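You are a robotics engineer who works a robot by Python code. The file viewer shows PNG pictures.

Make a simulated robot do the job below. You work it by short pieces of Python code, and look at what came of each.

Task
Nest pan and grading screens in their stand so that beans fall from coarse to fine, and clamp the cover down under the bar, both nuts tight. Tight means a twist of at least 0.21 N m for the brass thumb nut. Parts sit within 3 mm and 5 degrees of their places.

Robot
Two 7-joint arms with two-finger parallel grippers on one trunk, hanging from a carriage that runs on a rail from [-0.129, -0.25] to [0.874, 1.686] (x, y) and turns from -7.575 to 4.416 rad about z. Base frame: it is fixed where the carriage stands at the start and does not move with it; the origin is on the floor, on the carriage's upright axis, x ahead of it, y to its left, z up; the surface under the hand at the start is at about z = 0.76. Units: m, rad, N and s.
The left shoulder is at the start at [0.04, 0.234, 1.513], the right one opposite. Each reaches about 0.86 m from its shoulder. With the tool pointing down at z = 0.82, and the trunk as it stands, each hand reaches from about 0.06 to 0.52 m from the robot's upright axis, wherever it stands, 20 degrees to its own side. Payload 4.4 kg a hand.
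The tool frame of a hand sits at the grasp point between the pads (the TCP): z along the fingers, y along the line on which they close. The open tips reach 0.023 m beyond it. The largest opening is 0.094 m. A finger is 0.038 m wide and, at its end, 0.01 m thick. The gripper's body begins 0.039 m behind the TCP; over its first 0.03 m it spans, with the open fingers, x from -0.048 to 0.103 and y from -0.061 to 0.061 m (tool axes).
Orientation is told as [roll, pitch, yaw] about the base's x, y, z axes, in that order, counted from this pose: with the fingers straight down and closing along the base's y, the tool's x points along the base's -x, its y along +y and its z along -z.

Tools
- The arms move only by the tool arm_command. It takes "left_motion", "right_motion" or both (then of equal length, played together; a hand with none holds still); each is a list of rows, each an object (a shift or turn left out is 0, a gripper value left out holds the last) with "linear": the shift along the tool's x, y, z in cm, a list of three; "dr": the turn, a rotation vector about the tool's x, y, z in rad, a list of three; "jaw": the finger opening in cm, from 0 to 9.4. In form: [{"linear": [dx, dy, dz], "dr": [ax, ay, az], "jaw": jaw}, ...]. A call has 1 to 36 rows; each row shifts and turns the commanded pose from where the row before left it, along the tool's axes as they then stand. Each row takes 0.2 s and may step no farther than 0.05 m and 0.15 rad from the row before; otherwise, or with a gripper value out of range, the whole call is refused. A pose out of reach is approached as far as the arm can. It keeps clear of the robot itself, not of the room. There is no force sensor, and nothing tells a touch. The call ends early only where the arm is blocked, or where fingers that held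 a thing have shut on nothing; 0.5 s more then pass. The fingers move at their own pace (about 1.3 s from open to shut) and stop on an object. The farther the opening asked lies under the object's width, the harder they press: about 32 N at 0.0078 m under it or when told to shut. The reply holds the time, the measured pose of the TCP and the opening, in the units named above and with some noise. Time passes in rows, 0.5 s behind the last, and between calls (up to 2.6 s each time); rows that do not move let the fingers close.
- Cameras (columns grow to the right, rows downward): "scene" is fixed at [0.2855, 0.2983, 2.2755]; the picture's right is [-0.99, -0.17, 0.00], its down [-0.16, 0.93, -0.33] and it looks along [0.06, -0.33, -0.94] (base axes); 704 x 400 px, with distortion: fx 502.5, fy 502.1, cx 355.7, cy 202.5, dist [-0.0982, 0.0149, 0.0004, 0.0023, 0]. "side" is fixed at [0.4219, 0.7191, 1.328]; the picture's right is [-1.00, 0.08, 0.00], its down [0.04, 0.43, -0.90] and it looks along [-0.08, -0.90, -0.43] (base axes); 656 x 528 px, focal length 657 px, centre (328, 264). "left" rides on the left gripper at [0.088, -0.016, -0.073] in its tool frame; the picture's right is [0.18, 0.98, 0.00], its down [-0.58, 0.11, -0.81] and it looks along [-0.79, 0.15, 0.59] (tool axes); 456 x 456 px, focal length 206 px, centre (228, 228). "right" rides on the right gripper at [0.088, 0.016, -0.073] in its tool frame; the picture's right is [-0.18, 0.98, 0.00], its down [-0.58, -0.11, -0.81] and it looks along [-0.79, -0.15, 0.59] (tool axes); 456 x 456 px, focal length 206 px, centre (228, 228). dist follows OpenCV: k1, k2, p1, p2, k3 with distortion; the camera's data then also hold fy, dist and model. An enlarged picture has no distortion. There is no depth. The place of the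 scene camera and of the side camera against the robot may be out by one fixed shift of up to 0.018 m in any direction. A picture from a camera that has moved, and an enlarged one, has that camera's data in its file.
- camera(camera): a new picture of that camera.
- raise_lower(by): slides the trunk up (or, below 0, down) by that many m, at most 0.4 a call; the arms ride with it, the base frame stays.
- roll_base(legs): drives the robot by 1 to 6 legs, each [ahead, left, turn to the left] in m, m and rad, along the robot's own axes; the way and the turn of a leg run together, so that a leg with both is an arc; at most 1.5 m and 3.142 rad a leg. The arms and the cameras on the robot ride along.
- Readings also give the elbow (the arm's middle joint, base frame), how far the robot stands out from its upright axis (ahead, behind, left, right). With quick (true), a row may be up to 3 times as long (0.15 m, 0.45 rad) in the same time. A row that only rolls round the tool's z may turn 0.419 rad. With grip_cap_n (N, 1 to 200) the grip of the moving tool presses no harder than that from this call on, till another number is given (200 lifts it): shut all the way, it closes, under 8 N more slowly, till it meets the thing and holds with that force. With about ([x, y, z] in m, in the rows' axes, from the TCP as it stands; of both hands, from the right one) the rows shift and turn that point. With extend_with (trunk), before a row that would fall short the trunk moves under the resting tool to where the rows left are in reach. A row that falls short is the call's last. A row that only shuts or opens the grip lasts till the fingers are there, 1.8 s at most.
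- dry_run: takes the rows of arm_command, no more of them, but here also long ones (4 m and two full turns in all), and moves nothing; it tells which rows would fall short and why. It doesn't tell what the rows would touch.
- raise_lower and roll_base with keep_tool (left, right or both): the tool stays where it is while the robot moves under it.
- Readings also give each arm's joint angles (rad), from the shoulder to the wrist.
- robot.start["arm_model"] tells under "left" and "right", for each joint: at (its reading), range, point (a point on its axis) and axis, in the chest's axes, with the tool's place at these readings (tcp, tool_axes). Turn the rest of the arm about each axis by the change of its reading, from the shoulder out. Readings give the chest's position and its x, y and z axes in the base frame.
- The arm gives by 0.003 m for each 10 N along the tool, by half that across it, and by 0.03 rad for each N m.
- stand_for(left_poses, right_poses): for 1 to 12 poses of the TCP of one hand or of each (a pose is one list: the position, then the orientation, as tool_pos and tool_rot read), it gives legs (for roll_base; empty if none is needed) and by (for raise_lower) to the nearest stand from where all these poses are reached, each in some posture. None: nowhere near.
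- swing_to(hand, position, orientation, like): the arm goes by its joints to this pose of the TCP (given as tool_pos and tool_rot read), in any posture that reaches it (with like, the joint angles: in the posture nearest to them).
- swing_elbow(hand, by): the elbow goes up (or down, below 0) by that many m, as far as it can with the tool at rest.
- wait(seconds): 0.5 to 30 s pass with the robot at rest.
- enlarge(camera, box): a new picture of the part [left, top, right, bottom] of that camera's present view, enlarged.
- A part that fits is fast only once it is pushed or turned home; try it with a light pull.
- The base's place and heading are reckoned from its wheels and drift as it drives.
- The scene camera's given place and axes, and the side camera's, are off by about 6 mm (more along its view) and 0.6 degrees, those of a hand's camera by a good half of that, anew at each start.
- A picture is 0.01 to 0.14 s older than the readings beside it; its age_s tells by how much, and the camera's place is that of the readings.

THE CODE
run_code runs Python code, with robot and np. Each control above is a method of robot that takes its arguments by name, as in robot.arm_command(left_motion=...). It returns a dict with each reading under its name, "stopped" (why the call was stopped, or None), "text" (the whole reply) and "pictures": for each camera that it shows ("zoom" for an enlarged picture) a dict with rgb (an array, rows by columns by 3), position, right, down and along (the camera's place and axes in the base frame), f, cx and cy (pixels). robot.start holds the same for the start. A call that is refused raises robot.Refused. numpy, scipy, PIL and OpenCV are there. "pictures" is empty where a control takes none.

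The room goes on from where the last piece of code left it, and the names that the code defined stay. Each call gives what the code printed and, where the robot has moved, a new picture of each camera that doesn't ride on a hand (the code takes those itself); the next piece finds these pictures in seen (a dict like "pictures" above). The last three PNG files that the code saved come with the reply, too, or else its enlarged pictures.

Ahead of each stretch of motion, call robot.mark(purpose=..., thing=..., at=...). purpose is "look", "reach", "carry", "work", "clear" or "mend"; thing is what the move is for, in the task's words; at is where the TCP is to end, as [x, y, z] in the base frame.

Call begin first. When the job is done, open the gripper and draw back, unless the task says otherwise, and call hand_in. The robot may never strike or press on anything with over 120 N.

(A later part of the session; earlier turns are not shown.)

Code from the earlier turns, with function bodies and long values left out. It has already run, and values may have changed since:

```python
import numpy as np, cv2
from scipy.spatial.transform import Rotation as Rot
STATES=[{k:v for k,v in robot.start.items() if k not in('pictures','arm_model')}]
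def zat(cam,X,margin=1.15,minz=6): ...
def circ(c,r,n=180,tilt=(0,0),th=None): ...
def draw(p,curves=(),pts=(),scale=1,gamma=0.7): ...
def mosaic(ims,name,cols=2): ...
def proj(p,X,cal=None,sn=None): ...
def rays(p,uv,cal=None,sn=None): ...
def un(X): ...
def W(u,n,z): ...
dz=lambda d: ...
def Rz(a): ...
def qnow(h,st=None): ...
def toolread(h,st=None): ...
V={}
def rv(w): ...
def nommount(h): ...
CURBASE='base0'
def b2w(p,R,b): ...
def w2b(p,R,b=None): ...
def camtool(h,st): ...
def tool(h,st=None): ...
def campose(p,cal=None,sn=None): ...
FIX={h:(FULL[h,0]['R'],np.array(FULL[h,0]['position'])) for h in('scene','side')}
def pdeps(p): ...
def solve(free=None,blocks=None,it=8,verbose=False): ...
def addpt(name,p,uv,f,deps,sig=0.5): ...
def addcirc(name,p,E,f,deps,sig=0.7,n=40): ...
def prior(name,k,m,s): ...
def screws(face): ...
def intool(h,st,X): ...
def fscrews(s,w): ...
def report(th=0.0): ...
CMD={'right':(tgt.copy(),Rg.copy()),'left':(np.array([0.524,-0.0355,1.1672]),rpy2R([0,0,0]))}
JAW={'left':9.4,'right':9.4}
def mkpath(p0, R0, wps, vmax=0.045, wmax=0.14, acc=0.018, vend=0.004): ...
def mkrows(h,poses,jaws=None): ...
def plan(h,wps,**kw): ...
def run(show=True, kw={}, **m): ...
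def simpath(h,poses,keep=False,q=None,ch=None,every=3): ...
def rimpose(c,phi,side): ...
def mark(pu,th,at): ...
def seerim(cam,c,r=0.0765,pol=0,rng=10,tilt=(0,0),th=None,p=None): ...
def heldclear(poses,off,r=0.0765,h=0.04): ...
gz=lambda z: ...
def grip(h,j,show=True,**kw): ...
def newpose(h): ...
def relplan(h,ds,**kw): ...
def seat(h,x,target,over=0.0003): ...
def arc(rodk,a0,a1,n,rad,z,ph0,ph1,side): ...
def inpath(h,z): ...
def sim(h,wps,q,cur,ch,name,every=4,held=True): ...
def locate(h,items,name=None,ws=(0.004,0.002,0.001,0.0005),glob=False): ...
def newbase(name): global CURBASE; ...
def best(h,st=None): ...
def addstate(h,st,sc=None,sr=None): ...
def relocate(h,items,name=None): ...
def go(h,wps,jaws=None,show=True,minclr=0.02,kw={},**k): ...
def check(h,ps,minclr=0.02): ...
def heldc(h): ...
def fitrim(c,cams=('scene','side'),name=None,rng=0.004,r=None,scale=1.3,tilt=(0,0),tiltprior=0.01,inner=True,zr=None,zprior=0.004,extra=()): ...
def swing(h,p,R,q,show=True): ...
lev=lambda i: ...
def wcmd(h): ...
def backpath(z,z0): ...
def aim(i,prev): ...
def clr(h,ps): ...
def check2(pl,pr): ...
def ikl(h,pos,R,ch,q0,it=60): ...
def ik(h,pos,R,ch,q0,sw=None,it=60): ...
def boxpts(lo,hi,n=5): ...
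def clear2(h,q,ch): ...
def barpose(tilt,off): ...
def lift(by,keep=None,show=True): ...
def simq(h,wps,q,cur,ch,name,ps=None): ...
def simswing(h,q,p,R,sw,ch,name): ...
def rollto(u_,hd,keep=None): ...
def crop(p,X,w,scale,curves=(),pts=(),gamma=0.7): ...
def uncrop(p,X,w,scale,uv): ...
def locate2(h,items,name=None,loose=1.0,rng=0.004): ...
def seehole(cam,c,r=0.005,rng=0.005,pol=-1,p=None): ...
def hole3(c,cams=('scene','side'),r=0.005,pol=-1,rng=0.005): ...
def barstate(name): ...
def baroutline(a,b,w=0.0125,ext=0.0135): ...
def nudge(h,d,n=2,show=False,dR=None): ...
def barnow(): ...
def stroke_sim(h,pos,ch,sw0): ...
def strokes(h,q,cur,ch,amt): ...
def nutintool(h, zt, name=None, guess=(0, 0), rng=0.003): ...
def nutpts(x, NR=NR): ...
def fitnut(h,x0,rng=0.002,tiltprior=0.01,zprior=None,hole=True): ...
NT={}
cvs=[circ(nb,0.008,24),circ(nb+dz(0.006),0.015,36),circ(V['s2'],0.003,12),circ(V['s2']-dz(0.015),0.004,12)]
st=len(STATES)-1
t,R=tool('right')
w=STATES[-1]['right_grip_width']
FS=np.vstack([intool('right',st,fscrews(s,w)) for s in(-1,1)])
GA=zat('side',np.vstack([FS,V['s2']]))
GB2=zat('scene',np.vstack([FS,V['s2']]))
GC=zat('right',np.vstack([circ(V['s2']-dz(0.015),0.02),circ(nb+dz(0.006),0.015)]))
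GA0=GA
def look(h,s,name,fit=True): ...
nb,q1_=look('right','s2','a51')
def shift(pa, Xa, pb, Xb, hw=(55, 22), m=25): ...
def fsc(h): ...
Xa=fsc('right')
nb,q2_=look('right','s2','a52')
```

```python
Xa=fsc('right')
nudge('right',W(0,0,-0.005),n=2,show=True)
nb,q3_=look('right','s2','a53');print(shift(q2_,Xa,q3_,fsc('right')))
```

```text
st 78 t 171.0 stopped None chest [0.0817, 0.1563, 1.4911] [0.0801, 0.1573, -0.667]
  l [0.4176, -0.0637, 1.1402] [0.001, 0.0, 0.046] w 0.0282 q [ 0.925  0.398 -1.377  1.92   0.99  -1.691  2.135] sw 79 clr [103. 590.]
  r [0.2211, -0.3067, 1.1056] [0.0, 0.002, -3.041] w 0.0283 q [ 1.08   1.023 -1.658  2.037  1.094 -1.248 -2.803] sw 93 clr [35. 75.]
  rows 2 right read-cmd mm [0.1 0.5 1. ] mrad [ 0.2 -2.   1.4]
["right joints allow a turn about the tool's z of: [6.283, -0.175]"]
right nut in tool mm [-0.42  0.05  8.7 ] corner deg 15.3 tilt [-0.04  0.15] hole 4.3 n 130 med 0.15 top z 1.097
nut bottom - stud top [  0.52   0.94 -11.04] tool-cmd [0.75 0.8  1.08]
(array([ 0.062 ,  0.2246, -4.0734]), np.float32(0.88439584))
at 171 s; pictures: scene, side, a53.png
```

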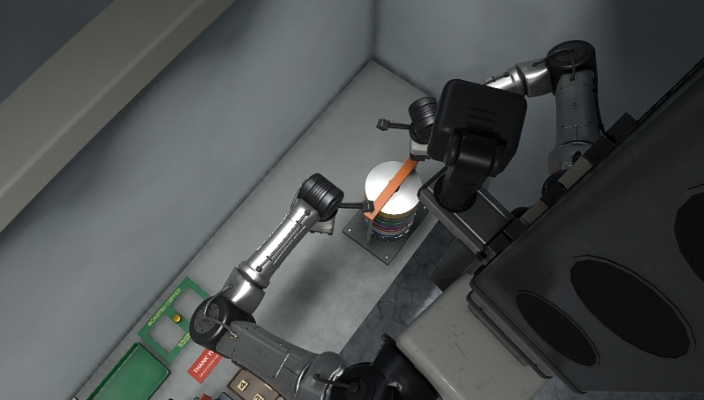

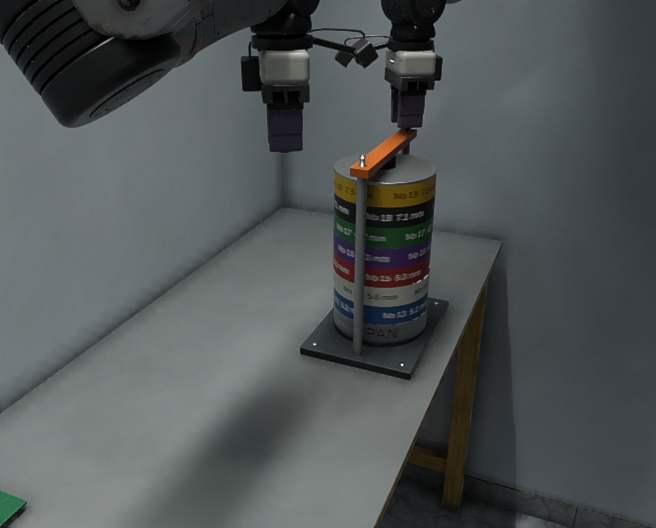

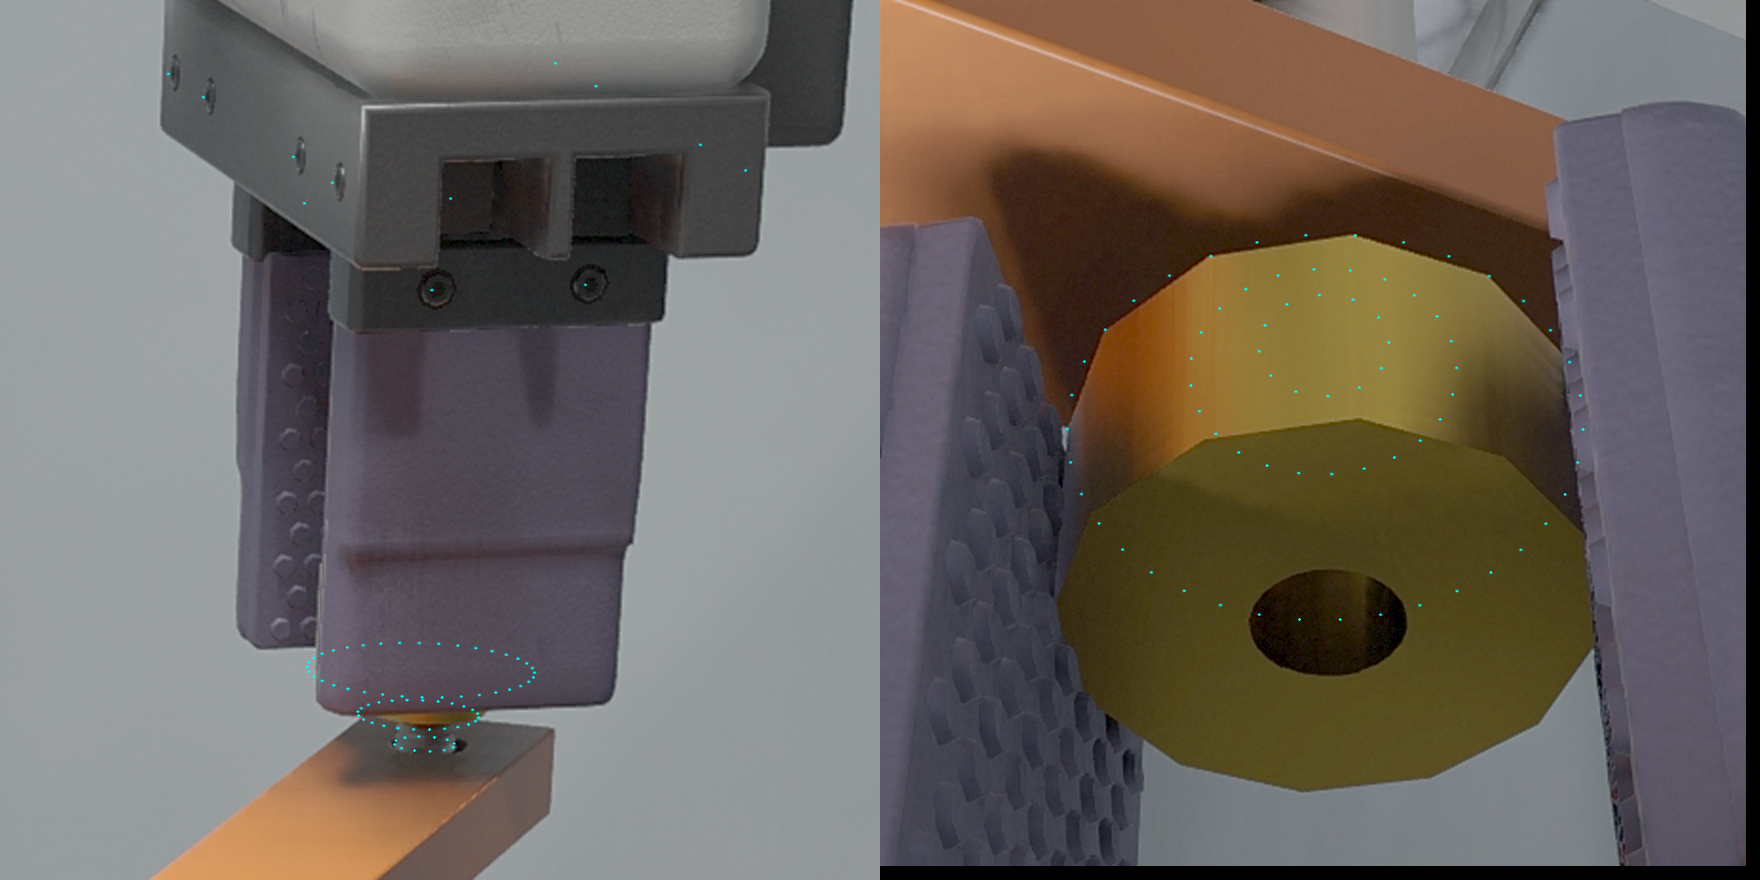

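```python
h='right'
Xa=fsc(h); pa=q3_
def spin(h,deg,sink,step=0.30,show=True,kw={}):
    # clockwise (seen from above) by deg, sinking by sink (m)
    p,R=CMD[h]; lim=step if abs(sink)<1e-9 else 0.145
    n=int(np.ceil(abs(np.radians(deg))/lim)); ps=[(p-np.array([0,0,sink])*s, R@Rz(np.radians(deg)*s)) for s in np.linspace(0,1,n+1)[1:]]
    return ps
print(CMD[h][1][:,2], wcmd(h)[1][:,2], qnow(h))
mark('work','brass thumb nut',CMD[h][0]-[0,0,0.0015])
nudge(h,[0,0,-0.0015],n=2,show=True)
nb,q4_=look(h,'s2','n4')
Xb=fsc(h);print(shift(pa,Xa,q4_,Xb))
```

```text
[ 0.  0. -1.] [ 0.  0. -1.] [ 1.08   1.023 -1.658  2.037  1.094 -1.248 -2.803]
st 79 t 171.4 stopped None chest [0.0816, 0.1563, 1.4911] [0.0801, 0.1572, -0.667]
  l [0.4175, -0.0637, 1.1401] [0.001, 0.002, 0.046] w 0.0282 q [ 0.925  0.398 -1.377  1.92   0.988 -1.691  2.135] sw 79 clr [103. 590.]
  r [0.2211, -0.3067, 1.1056] [0.0, 0.002, -3.041] w 0.0282 q [ 1.08   1.023 -1.658  2.037  1.096 -1.248 -2.803] sw 93 clr [35. 75.]
  rows 2 right read-cmd mm [0.1 0.5 2.5] mrad [ 0.2 -2.   1.4]
["right joints allow a turn about the tool's z of: [6.283, -0.175]"]
right nut in tool mm [-0.42  0.06  8.68] corner deg 15.3 tilt [-0.03  0.15] hole 4.3 n 123 med 0.14 top z 1.097
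nut bottom - stud top [  0.55   0.75 -11.05] tool-cmd [0.77 0.63 2.56]
(array([0.0041, 0.0147, 0.0045]), np.float32(0.9415543))
at 171 s; pictures: scene, side, n4.png
```

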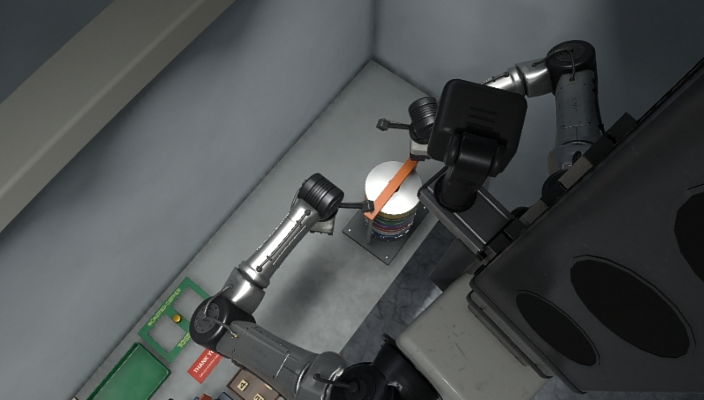

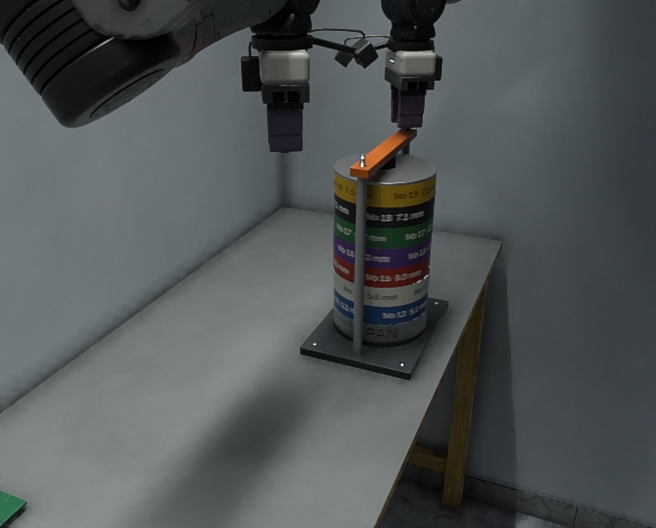

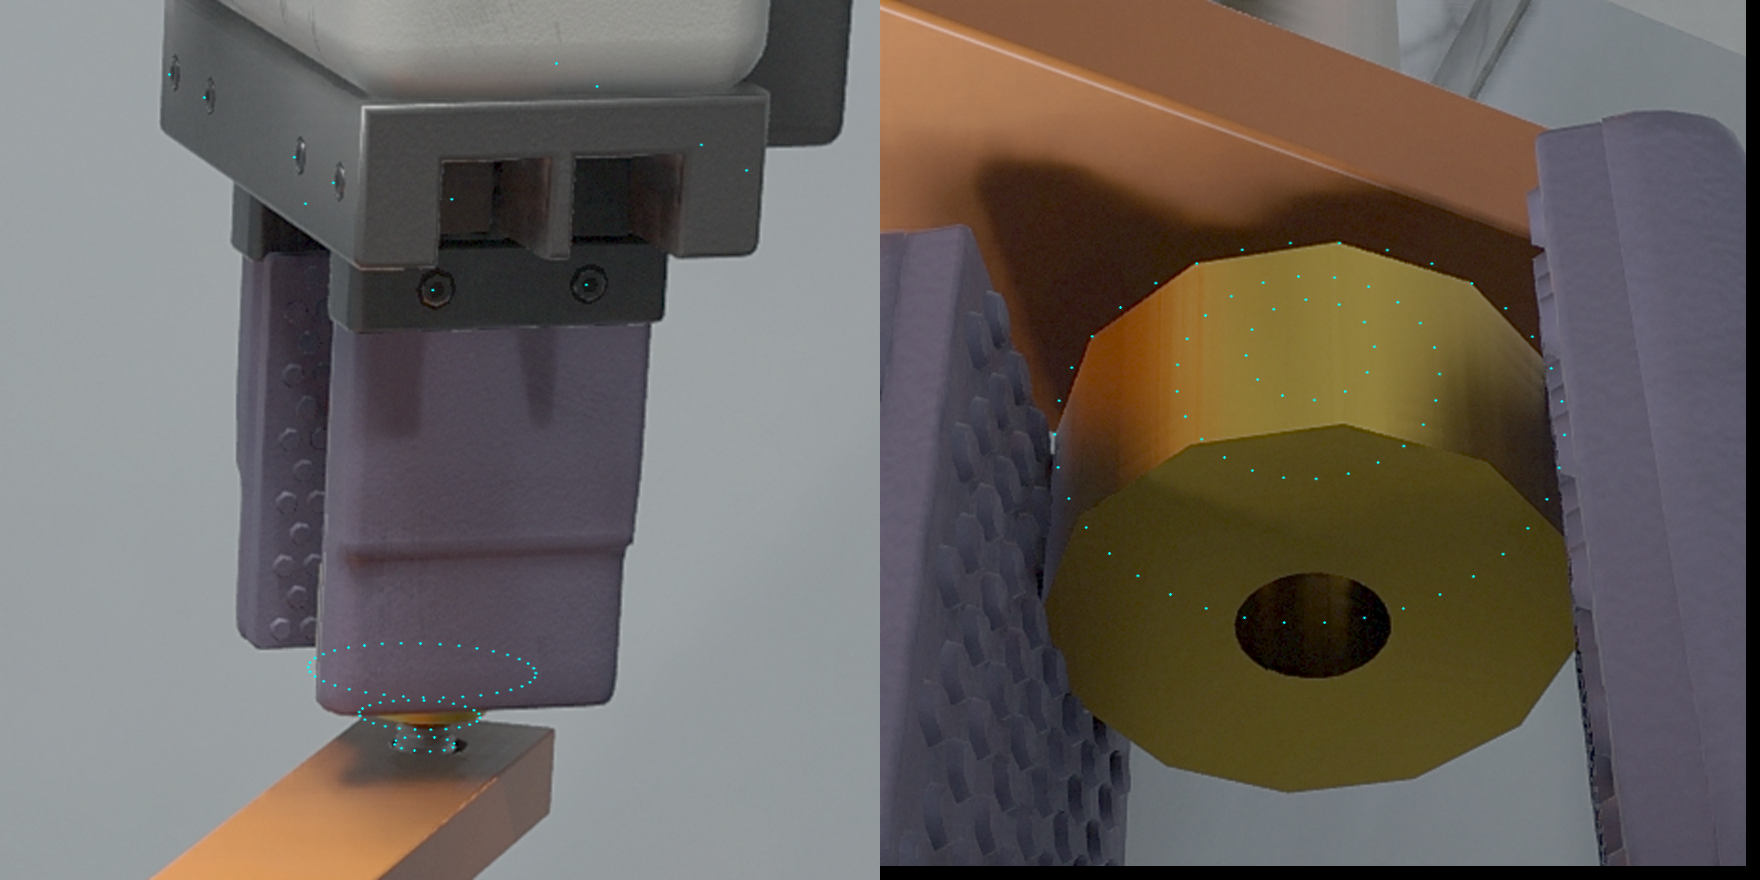

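```python
def prof(a,vmax=0.38,acc=0.15,vend=None):
    # row increments summing to a
    s=np.sign(a);a=abs(a);n=1
    while True:
        i=np.arange(n);v=np.minimum(np.minimum((i+1)*acc,(n-i)*acc),vmax)
        if v.sum()>=a: return s*v*a/v.sum()
        n+=1
def spin(h,deg,vmax=0.38,acc=0.15,ab=None,show=True,jaws=None,**kw):
    p,R=CMD[h];ab=np.array([NT[h][0],NT[h][1],0.]) if ab is None else np.array(ab,float)
    an=np.cumsum(prof(np.radians(deg),vmax,acc));ps=[(p,R@Rz(a)) for a in an]
    check(h,ps,0.015)
    st=run(show=False,kw=dict(about=[float(x) for x in ab],**kw),**{h:(ps,jaws)})
    R1=ps[-1][1];CMD[h]=(p+R@ab-R1@ab,R1);pr,Rr=toolread(h)
    S=STATES[-1];print('st',len(STATES)-1,'stopped',S.get('stopped'),'rows',len(an),'w',S[h+'_grip_width'],'q',np.round(qnow(h),3),'read-cmd mm',np.round((pr-CMD[h][0])*1e3,1),'mrad',np.round(Rot.from_matrix(Rr@R1.T).as_rotvec()*1e3,1))
print(Rz(0.1))
h='right'
mark('work','brass thumb nut',CMD[h][0])
spin(h,180,vmax=0.3,grip_cap_n=18)
nb,q5_=look(h,'s2','n5')
```

```text
[[ 0.995  -0.0998  0.    ]
 [ 0.0998  0.995   0.    ]
 [ 0.      0.      1.    ]]
check right 12 rows; rod/wall [32. 76.] every row is in reach
  rows 12 right read-cmd mm [-1.9  0.6  3.3] mrad [-1.1  0.9  2.8]
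["right joints allow a turn about the tool's z of: [3.316, -3.316]"]
st 80 stopped None rows 12 w 0.0287 q [ 0.768  1.009 -1.269  2.037  1.028 -1.41   0.244] read-cmd mm [-1.1  0.8  3.3] mrad [-1.1  0.9  2.8]
right nut in tool mm [-0.42  0.08  8.69] corner deg 15.3 tilt [0.01 0.16] hole 4.29 n 130 med 0.15 top z 1.0966
nut bottom - stud top [ -0.04  -0.8  -11.47] tool-cmd [ 0.22 -0.88  2.14]
at 174 s; pictures: scene, side, n5.png
```

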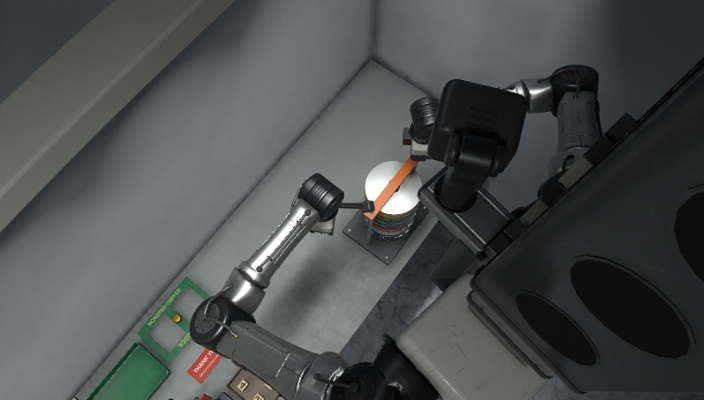

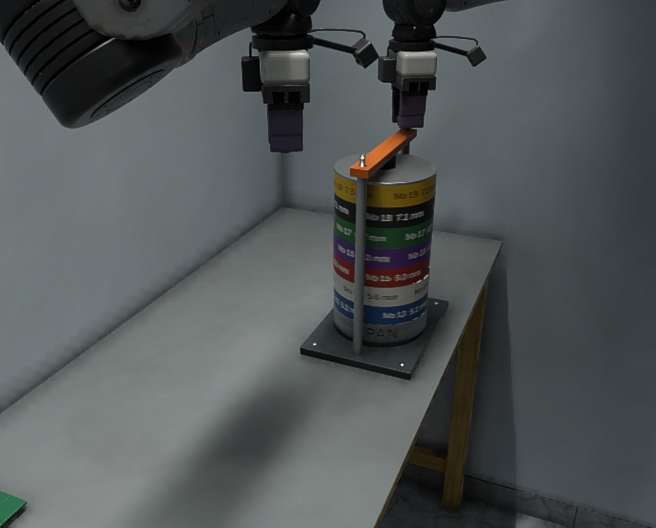

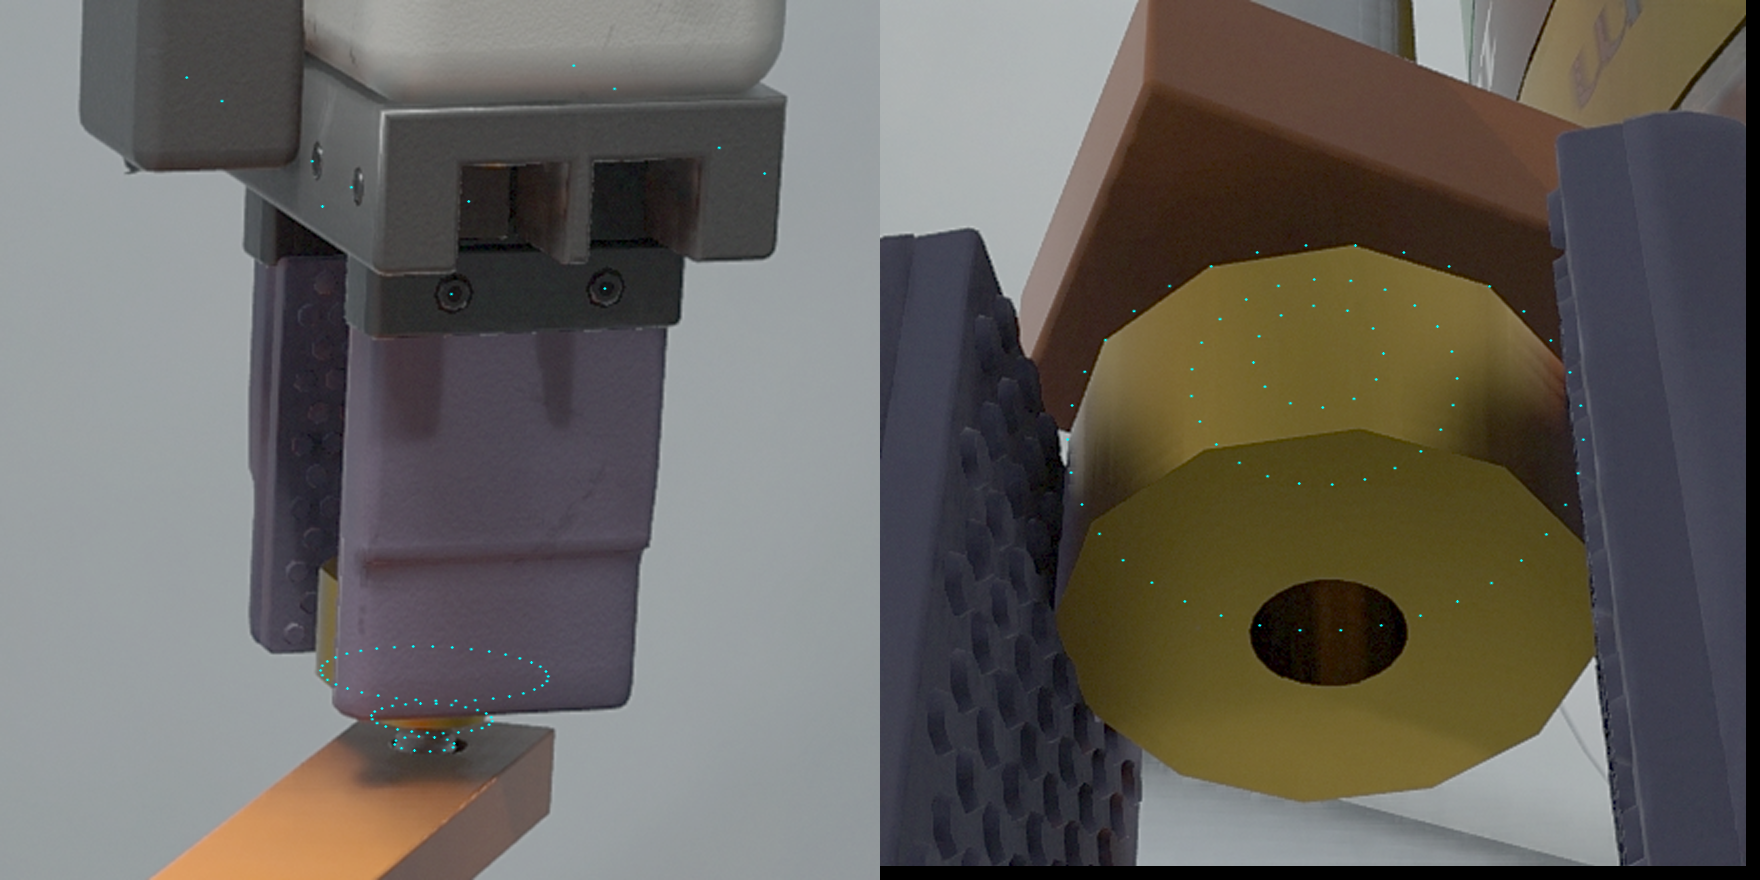

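```python
h='right'
print([j['range'] for j in robot.start['arm_model']['right']['joints']] if 'joints' in robot.start['arm_model']['right'] else robot.start['arm_model']['right'].keys())
spin(h,150)
nb,q6_=look(h,'s2','n6')
def gap(s,name):
    q=zat('side',circ(V[s]-dz(0.008),0.02));return q,crop(q,V[s]-dz(0.01),130,6,[],gamma=0.55)
mosaic([crop(q,V['s2']-dz(0.01),130,4,[],gamma=0.55) for q in (q4_,q5_,q6_)],'g6')
```

```text
dict_keys(['at', 'range', 'point', 'axis', 'slides', 'tcp', 'tool_axes'])
check right 9 rows; rod/wall [32. 81.] every row is in reach
["right joints allow a turn about the tool's z of: [0.698, -5.934]"]
st 81 stopped None rows 9 w 0.0287 q [ 0.459  0.906 -0.859  2.035  0.923 -1.597  2.733] read-cmd mm [ 2.   1.7 -0.5] mrad [ 3.4 -1.3  0.8]
right nut in tool mm [-0.41  0.06  8.69] corner deg 15.3 tilt [-0.05  0.08] hole 4.3 n 129 med 0.17 top z 1.095
nut bottom - stud top [  1.04   0.68 -13.  ] tool-cmd [1.15 0.58 0.62]
at 176 s; pictures: scene, side, n6.png, g6.png
```

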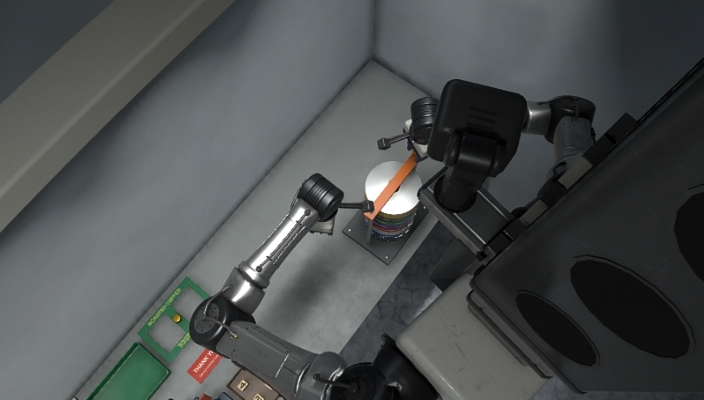

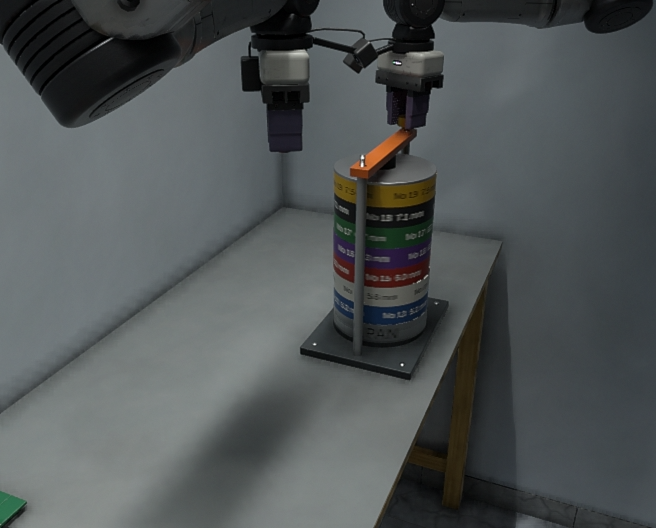

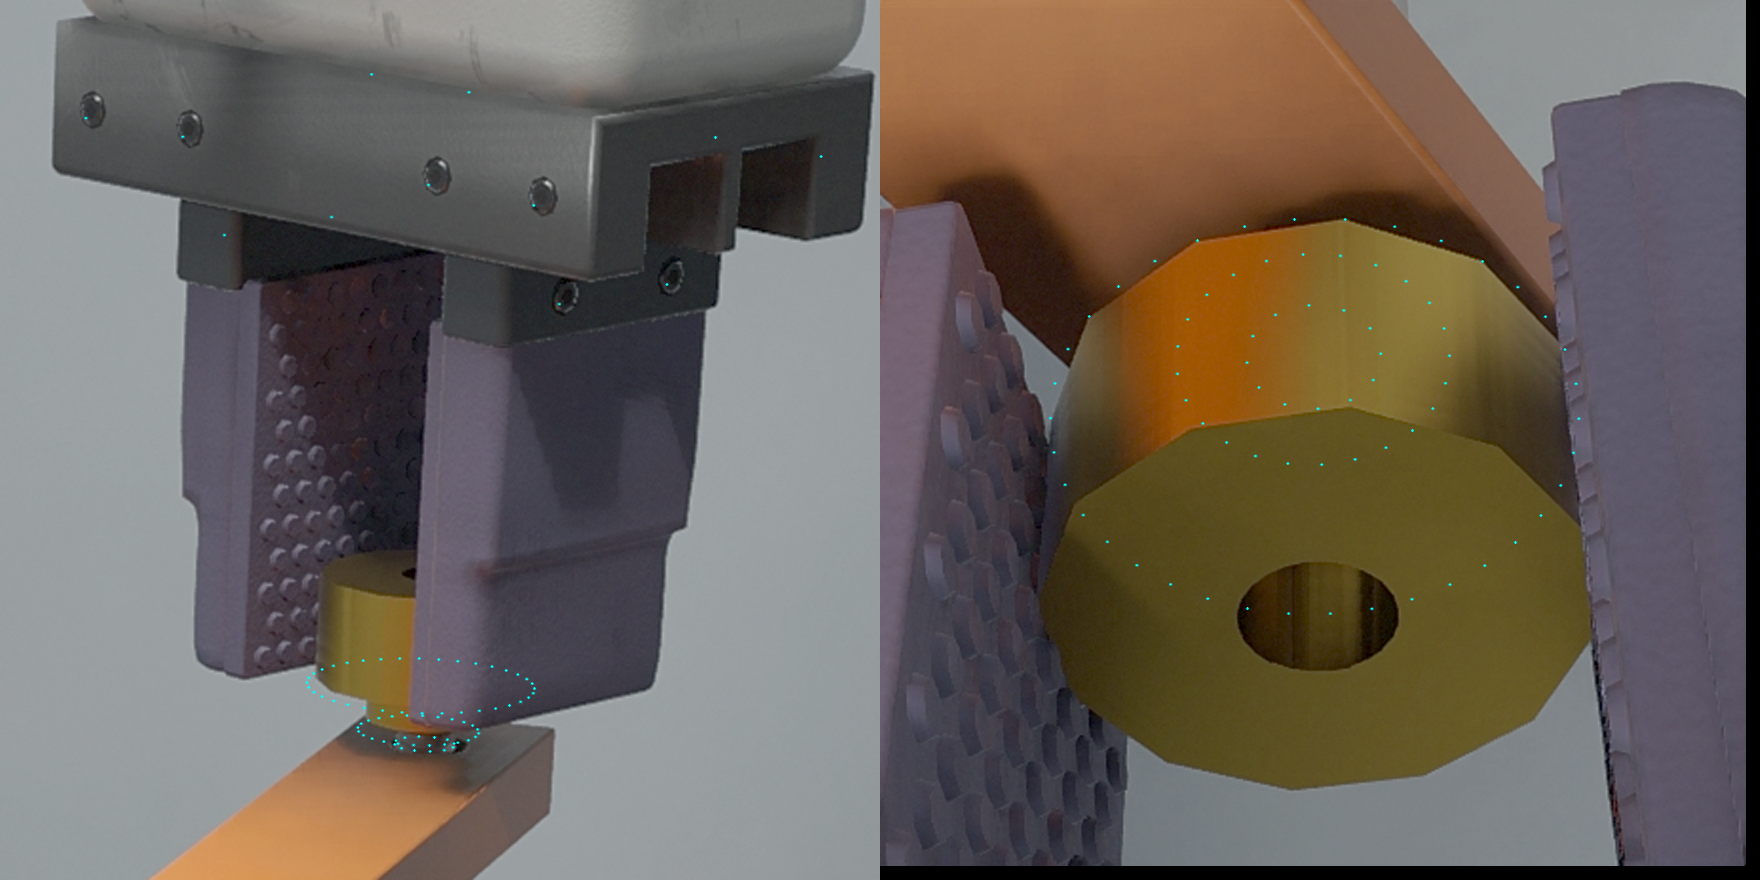

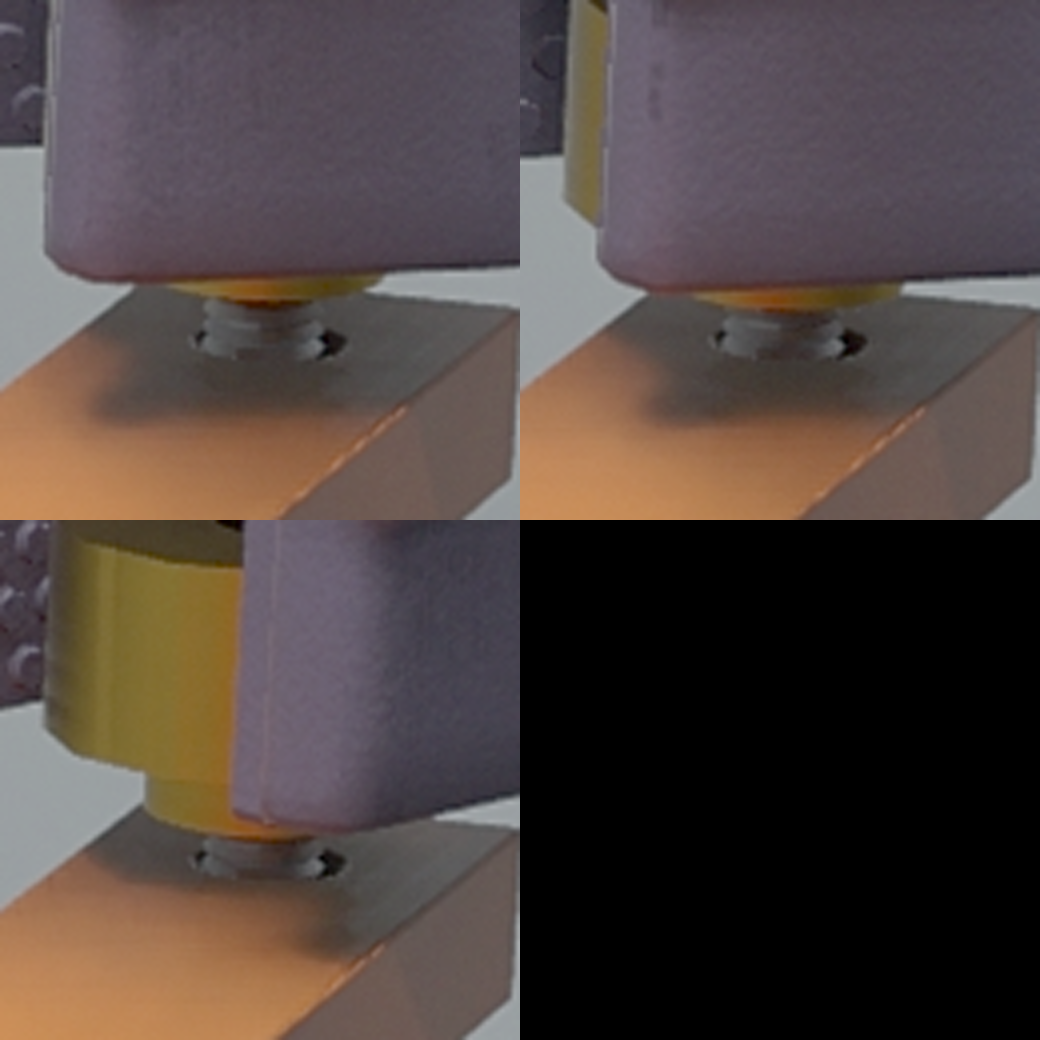

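```python
h='right'
mark('work','brass thumb nut',CMD[h][0])
grip(h,4.0,show=False)
x,im0=fitnut(h,NT[h]-np.r_[0,0,0.001,0,0,0,0],rng=0.003)
print(STATES[-1]['right_grip_width'])
assert abs(x[1])<0.003 and STATES[-1]['right_grip_width']>0.038
AB=np.array([NT[h][0],NT[h][1],0.])
spin(h,-330,vmax=0.41,acc=0.2,ab=AB)
x,im1=fitnut(h,x,rng=0.003)
q7_=zat('side',circ(V['s2']+dz(0.02),0.03))
mosaic([im0,im1,crop(q7_,V['s2']-dz(0.01),130,4,[],gamma=0.55)],'n7')
```

```text
["right joints allow a turn about the tool's z of: [0.698, -5.934]"]
right nut in tool mm [ 1.13 -0.47  6.6 ] corner deg 15.3 tilt [-0.1   0.02] hole 4.3 n 133 med 0.14 top z 1.0958
0.0396
check right 16 rows; rod/wall [32. 75.] every row is in reach
["right joints allow a turn about the tool's z of: [6.283, -0.175]"]
st 83 stopped None rows 16 w 0.0396 q [ 1.079  1.023 -1.663  2.03   1.093 -1.244 -2.808] read-cmd mm [-0.7 -1.2 -0. ] mrad [-1.3  2.9  4.4]
right nut in tool mm [ 0.84 -1.07  7.11] corner deg 15.5 tilt [0.03 0.34] hole 4.3 n 133 med 0.13 top z 1.0961
at 181 s; pictures: scene, side, n7.png
```

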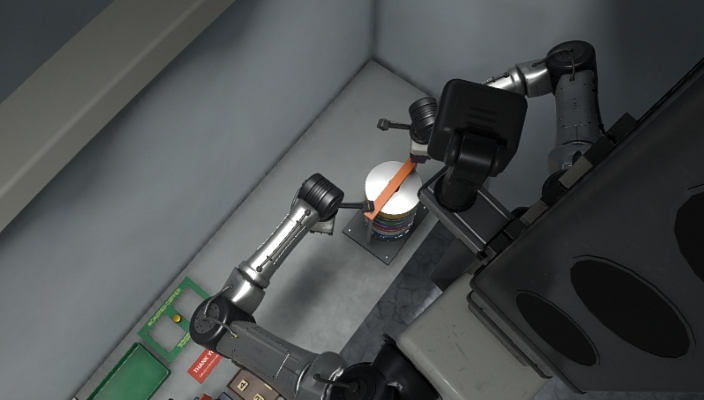

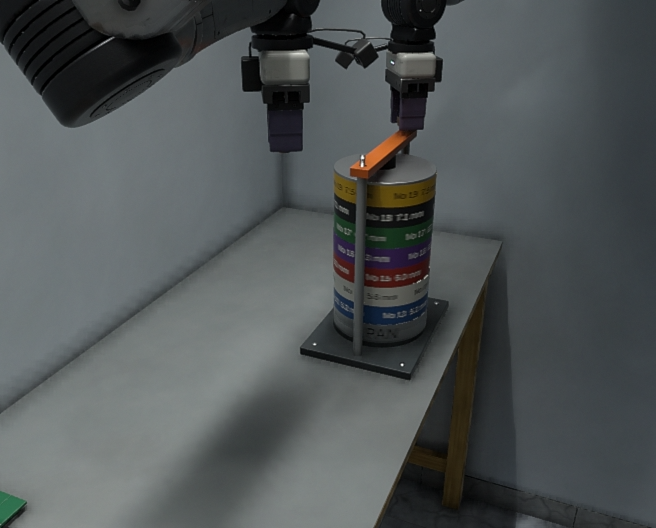

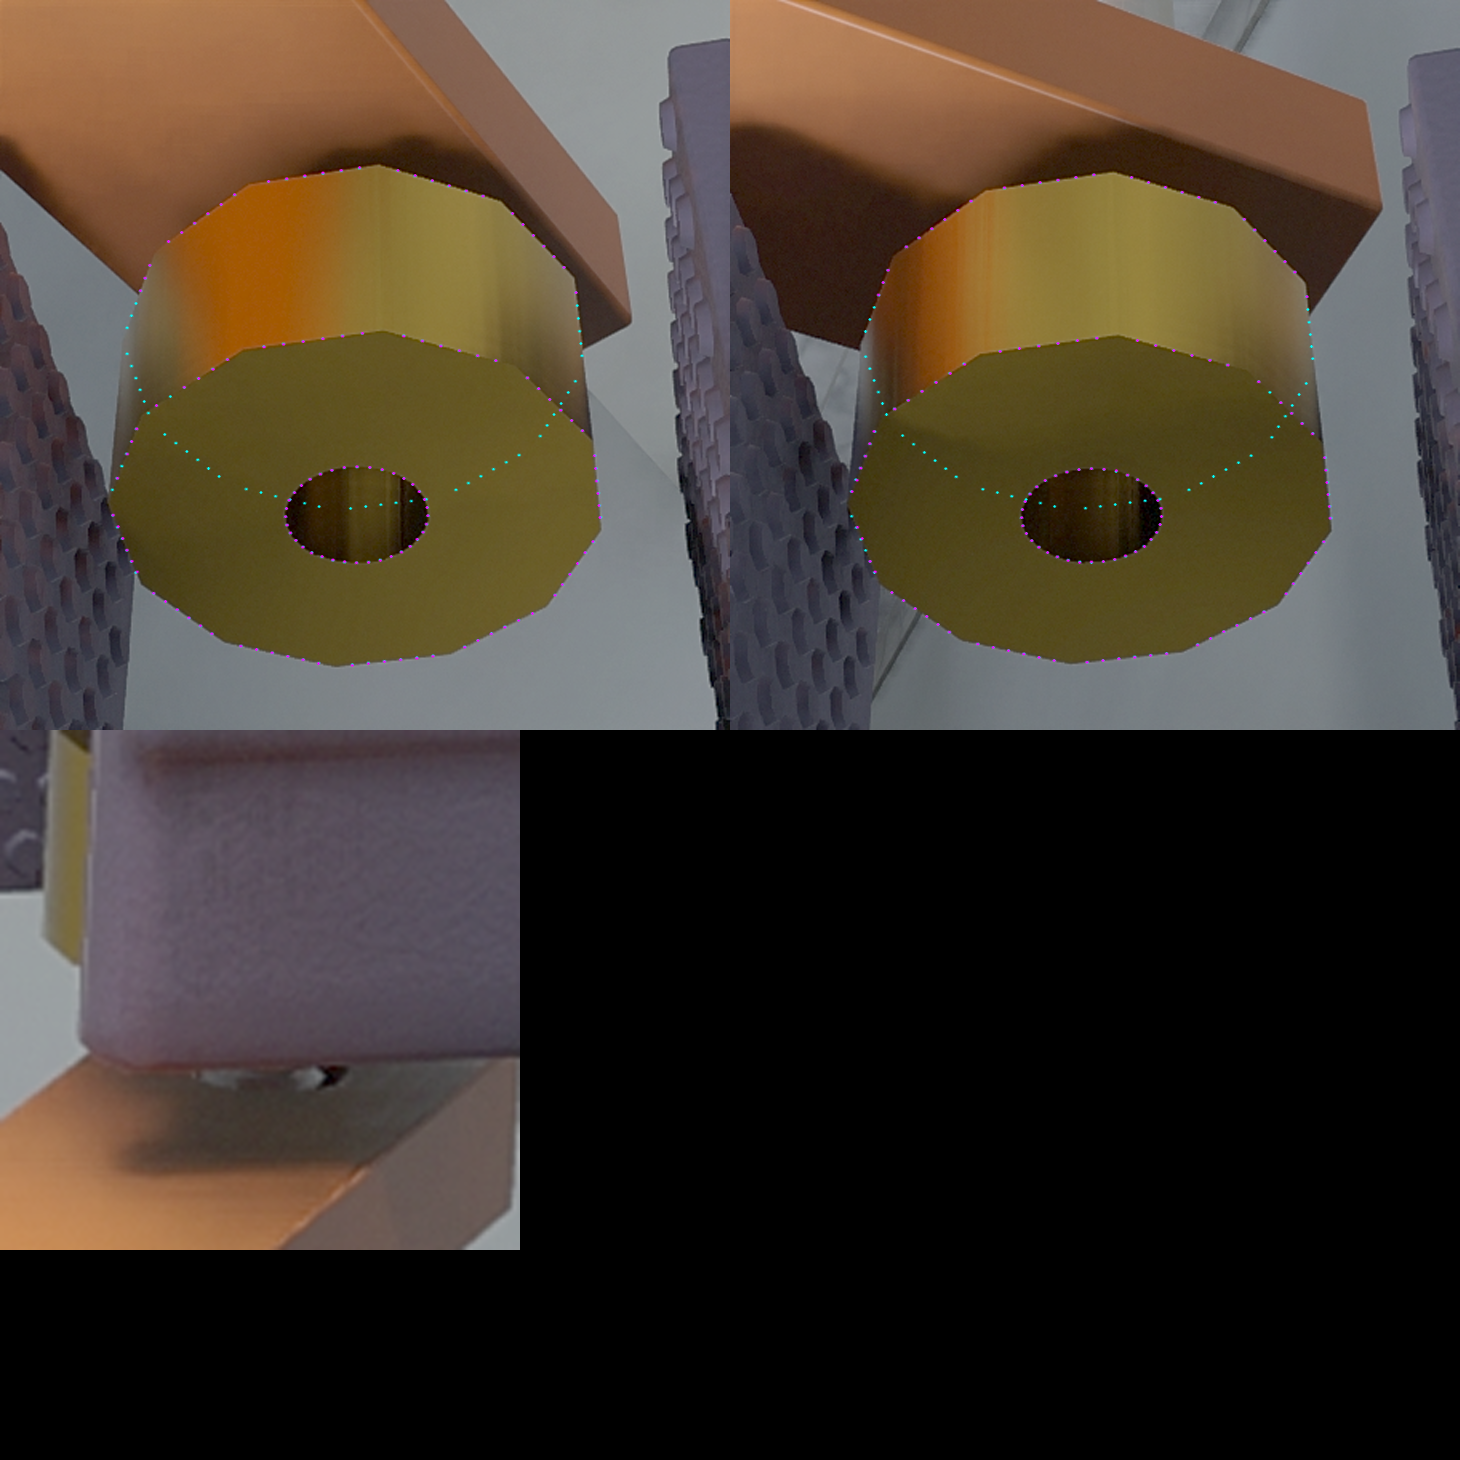

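```python
def regrip(h,x,z=0.):
    p,R=CMD[h];p1=p+R@np.array([x[0],x[1],z]);JAW[h]=0
    run(show=False,**{h:([(p1,R),(p1,R)],[None,0.0])})
    NT[h],im=fitnut(h,np.r_[0,0,x[2]-z,x[3:]],rng=0.003);print('w',STATES[-1][h+'_grip_width']);return im
h='right'
im0=regrip(h,x)
assert 0.027<STATES[-1]['right_grip_width']<0.0295
spin(h,330)
NT[h],im1=fitnut(h,NT[h]);q8_=zat('side',circ(V['s2']+dz(0.02),0.03))
mosaic([im1,crop(q8_,V['s2']-dz(0.01),130,4,[],gamma=0.55)],'n8')
```

```text
["right joints allow a turn about the tool's z of: [6.283, -0.175]"]
right nut in tool mm [-0.1   0.09  7.05] corner deg 15.1 tilt [0.07 0.34] hole 4.3 n 130 med 0.13 top z 1.0957
w 0.0288
check right 17 rows; rod/wall [32. 77.] every row is in reach
["right joints allow a turn about the tool's z of: [0.698, -5.934]"]
st 85 stopped None rows 17 w 0.0287 q [ 0.461  0.908 -0.869  2.032  0.92  -1.592  2.738] read-cmd mm [ 0.2 -0.7 -1.5] mrad [ 0.6 -0.8 -1.2]
right nut in tool mm [-0.08  0.07  7.08] corner deg 15.1 tilt [-0.03  0.13] hole 4.3 n 127 med 0.11 top z 1.0944
at 185 s; pictures: scene, side, n8.png
```

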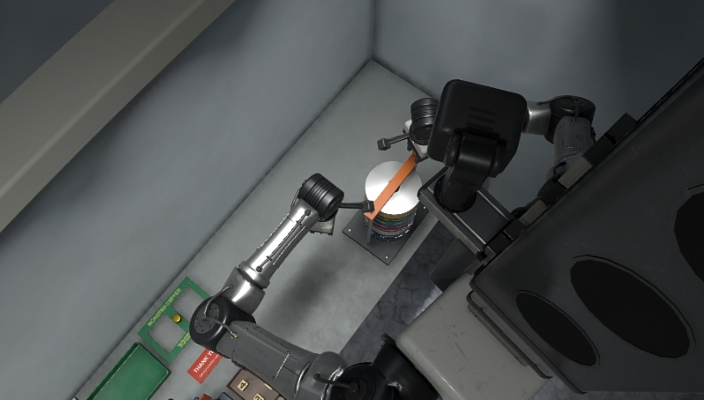

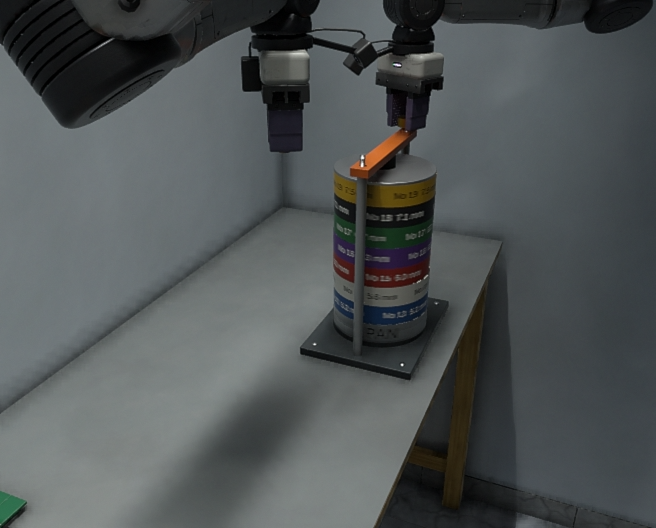

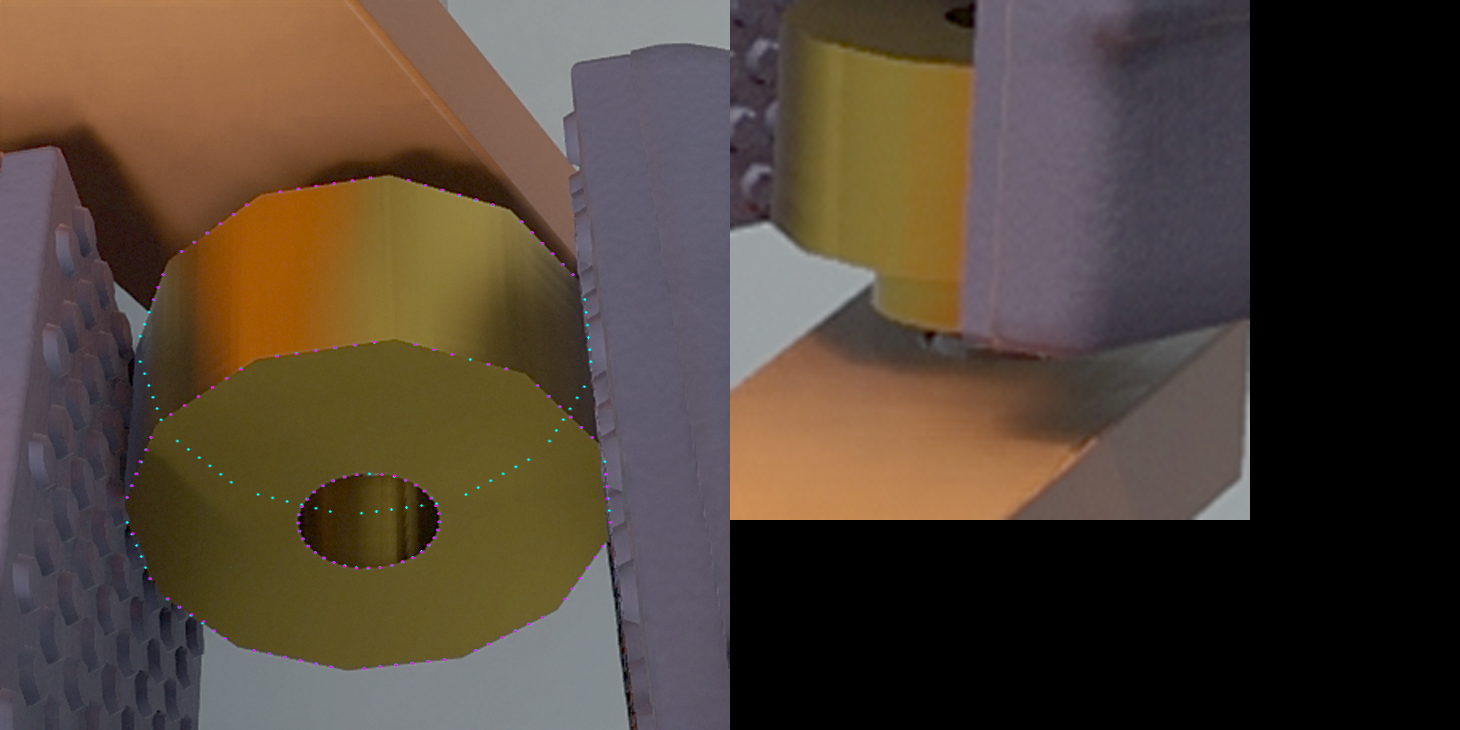

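```python
def rewind(h,deg=330):
    grip(h,4.0,show=False);assert STATES[-1][h+'_grip_width']>0.038
    spin(h,-deg,vmax=0.41,acc=0.2)
    x,im=fitnut(h,NT[h]+np.r_[0,0,0.001,0,0,0,0],rng=0.003);assert np.abs(x[:2]).max()<0.003;return x
h='right'
x=rewind(h)
if np.abs(x[:2]).max()<0.0007:
    grip(h,0,show=False);NT[h],im0=fitnut(h,x,rng=0.003)
else: im0=regrip(h,x)
assert 0.027<STATES[-1]['right_grip_width']<0.0295
spin(h,330)
NT[h],im1=fitnut(h,NT[h]);q9_=zat('side',circ(V['s2']+dz(0.02),0.03))
mosaic([crop(q,V['s2']-dz(0.01),130,4,[],gamma=0.55) for q in(q6_,q8_,q9_)]+[im1],'n9')
```

```text
["right joints allow a turn about the tool's z of: [0.698, -5.934]"]
check right 16 rows; rod/wall [32. 77.] every row is in reach
["right joints allow a turn about the tool's z of: [6.283, -0.175]"]
st 87 stopped None rows 16 w 0.0397 q [ 1.084  1.019 -1.67   2.033  1.089 -1.243 -2.796] read-cmd mm [-0.1  0.4  1.4] mrad [-3.1  0.7 -0.6]
right nut in tool mm [-0.03  0.58  8.08] corner deg 15.3 tilt [0.11 0.21] hole 4.3 n 130 med 0.13 top z 1.0951
["right joints allow a turn about the tool's z of: [6.283, -0.175]"]
right nut in tool mm [-0.15  0.08  8.04] corner deg 15.1 tilt [0.18 0.2 ] hole 4.3 n 129 med 0.13 top z 1.095
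check right 17 rows; rod/wall [32. 77.] every row is in reach
["right joints allow a turn about the tool's z of: [0.698, -5.934]"]
st 89 stopped None rows 17 w 0.0284 q [ 0.454  0.902 -0.857  2.032  0.915 -1.595  2.733] read-cmd mm [-0.1 -0.4 -1.2] mrad [ 0.1 -3.6 -1.2]
right nut in tool mm [-0.12  0.08  8.06] corner deg 15.2 tilt [0.13 0.04] hole 4.3 n 128 med 0.13 top z 1.0936
at 195 s; pictures: scene, side, n9.png
```

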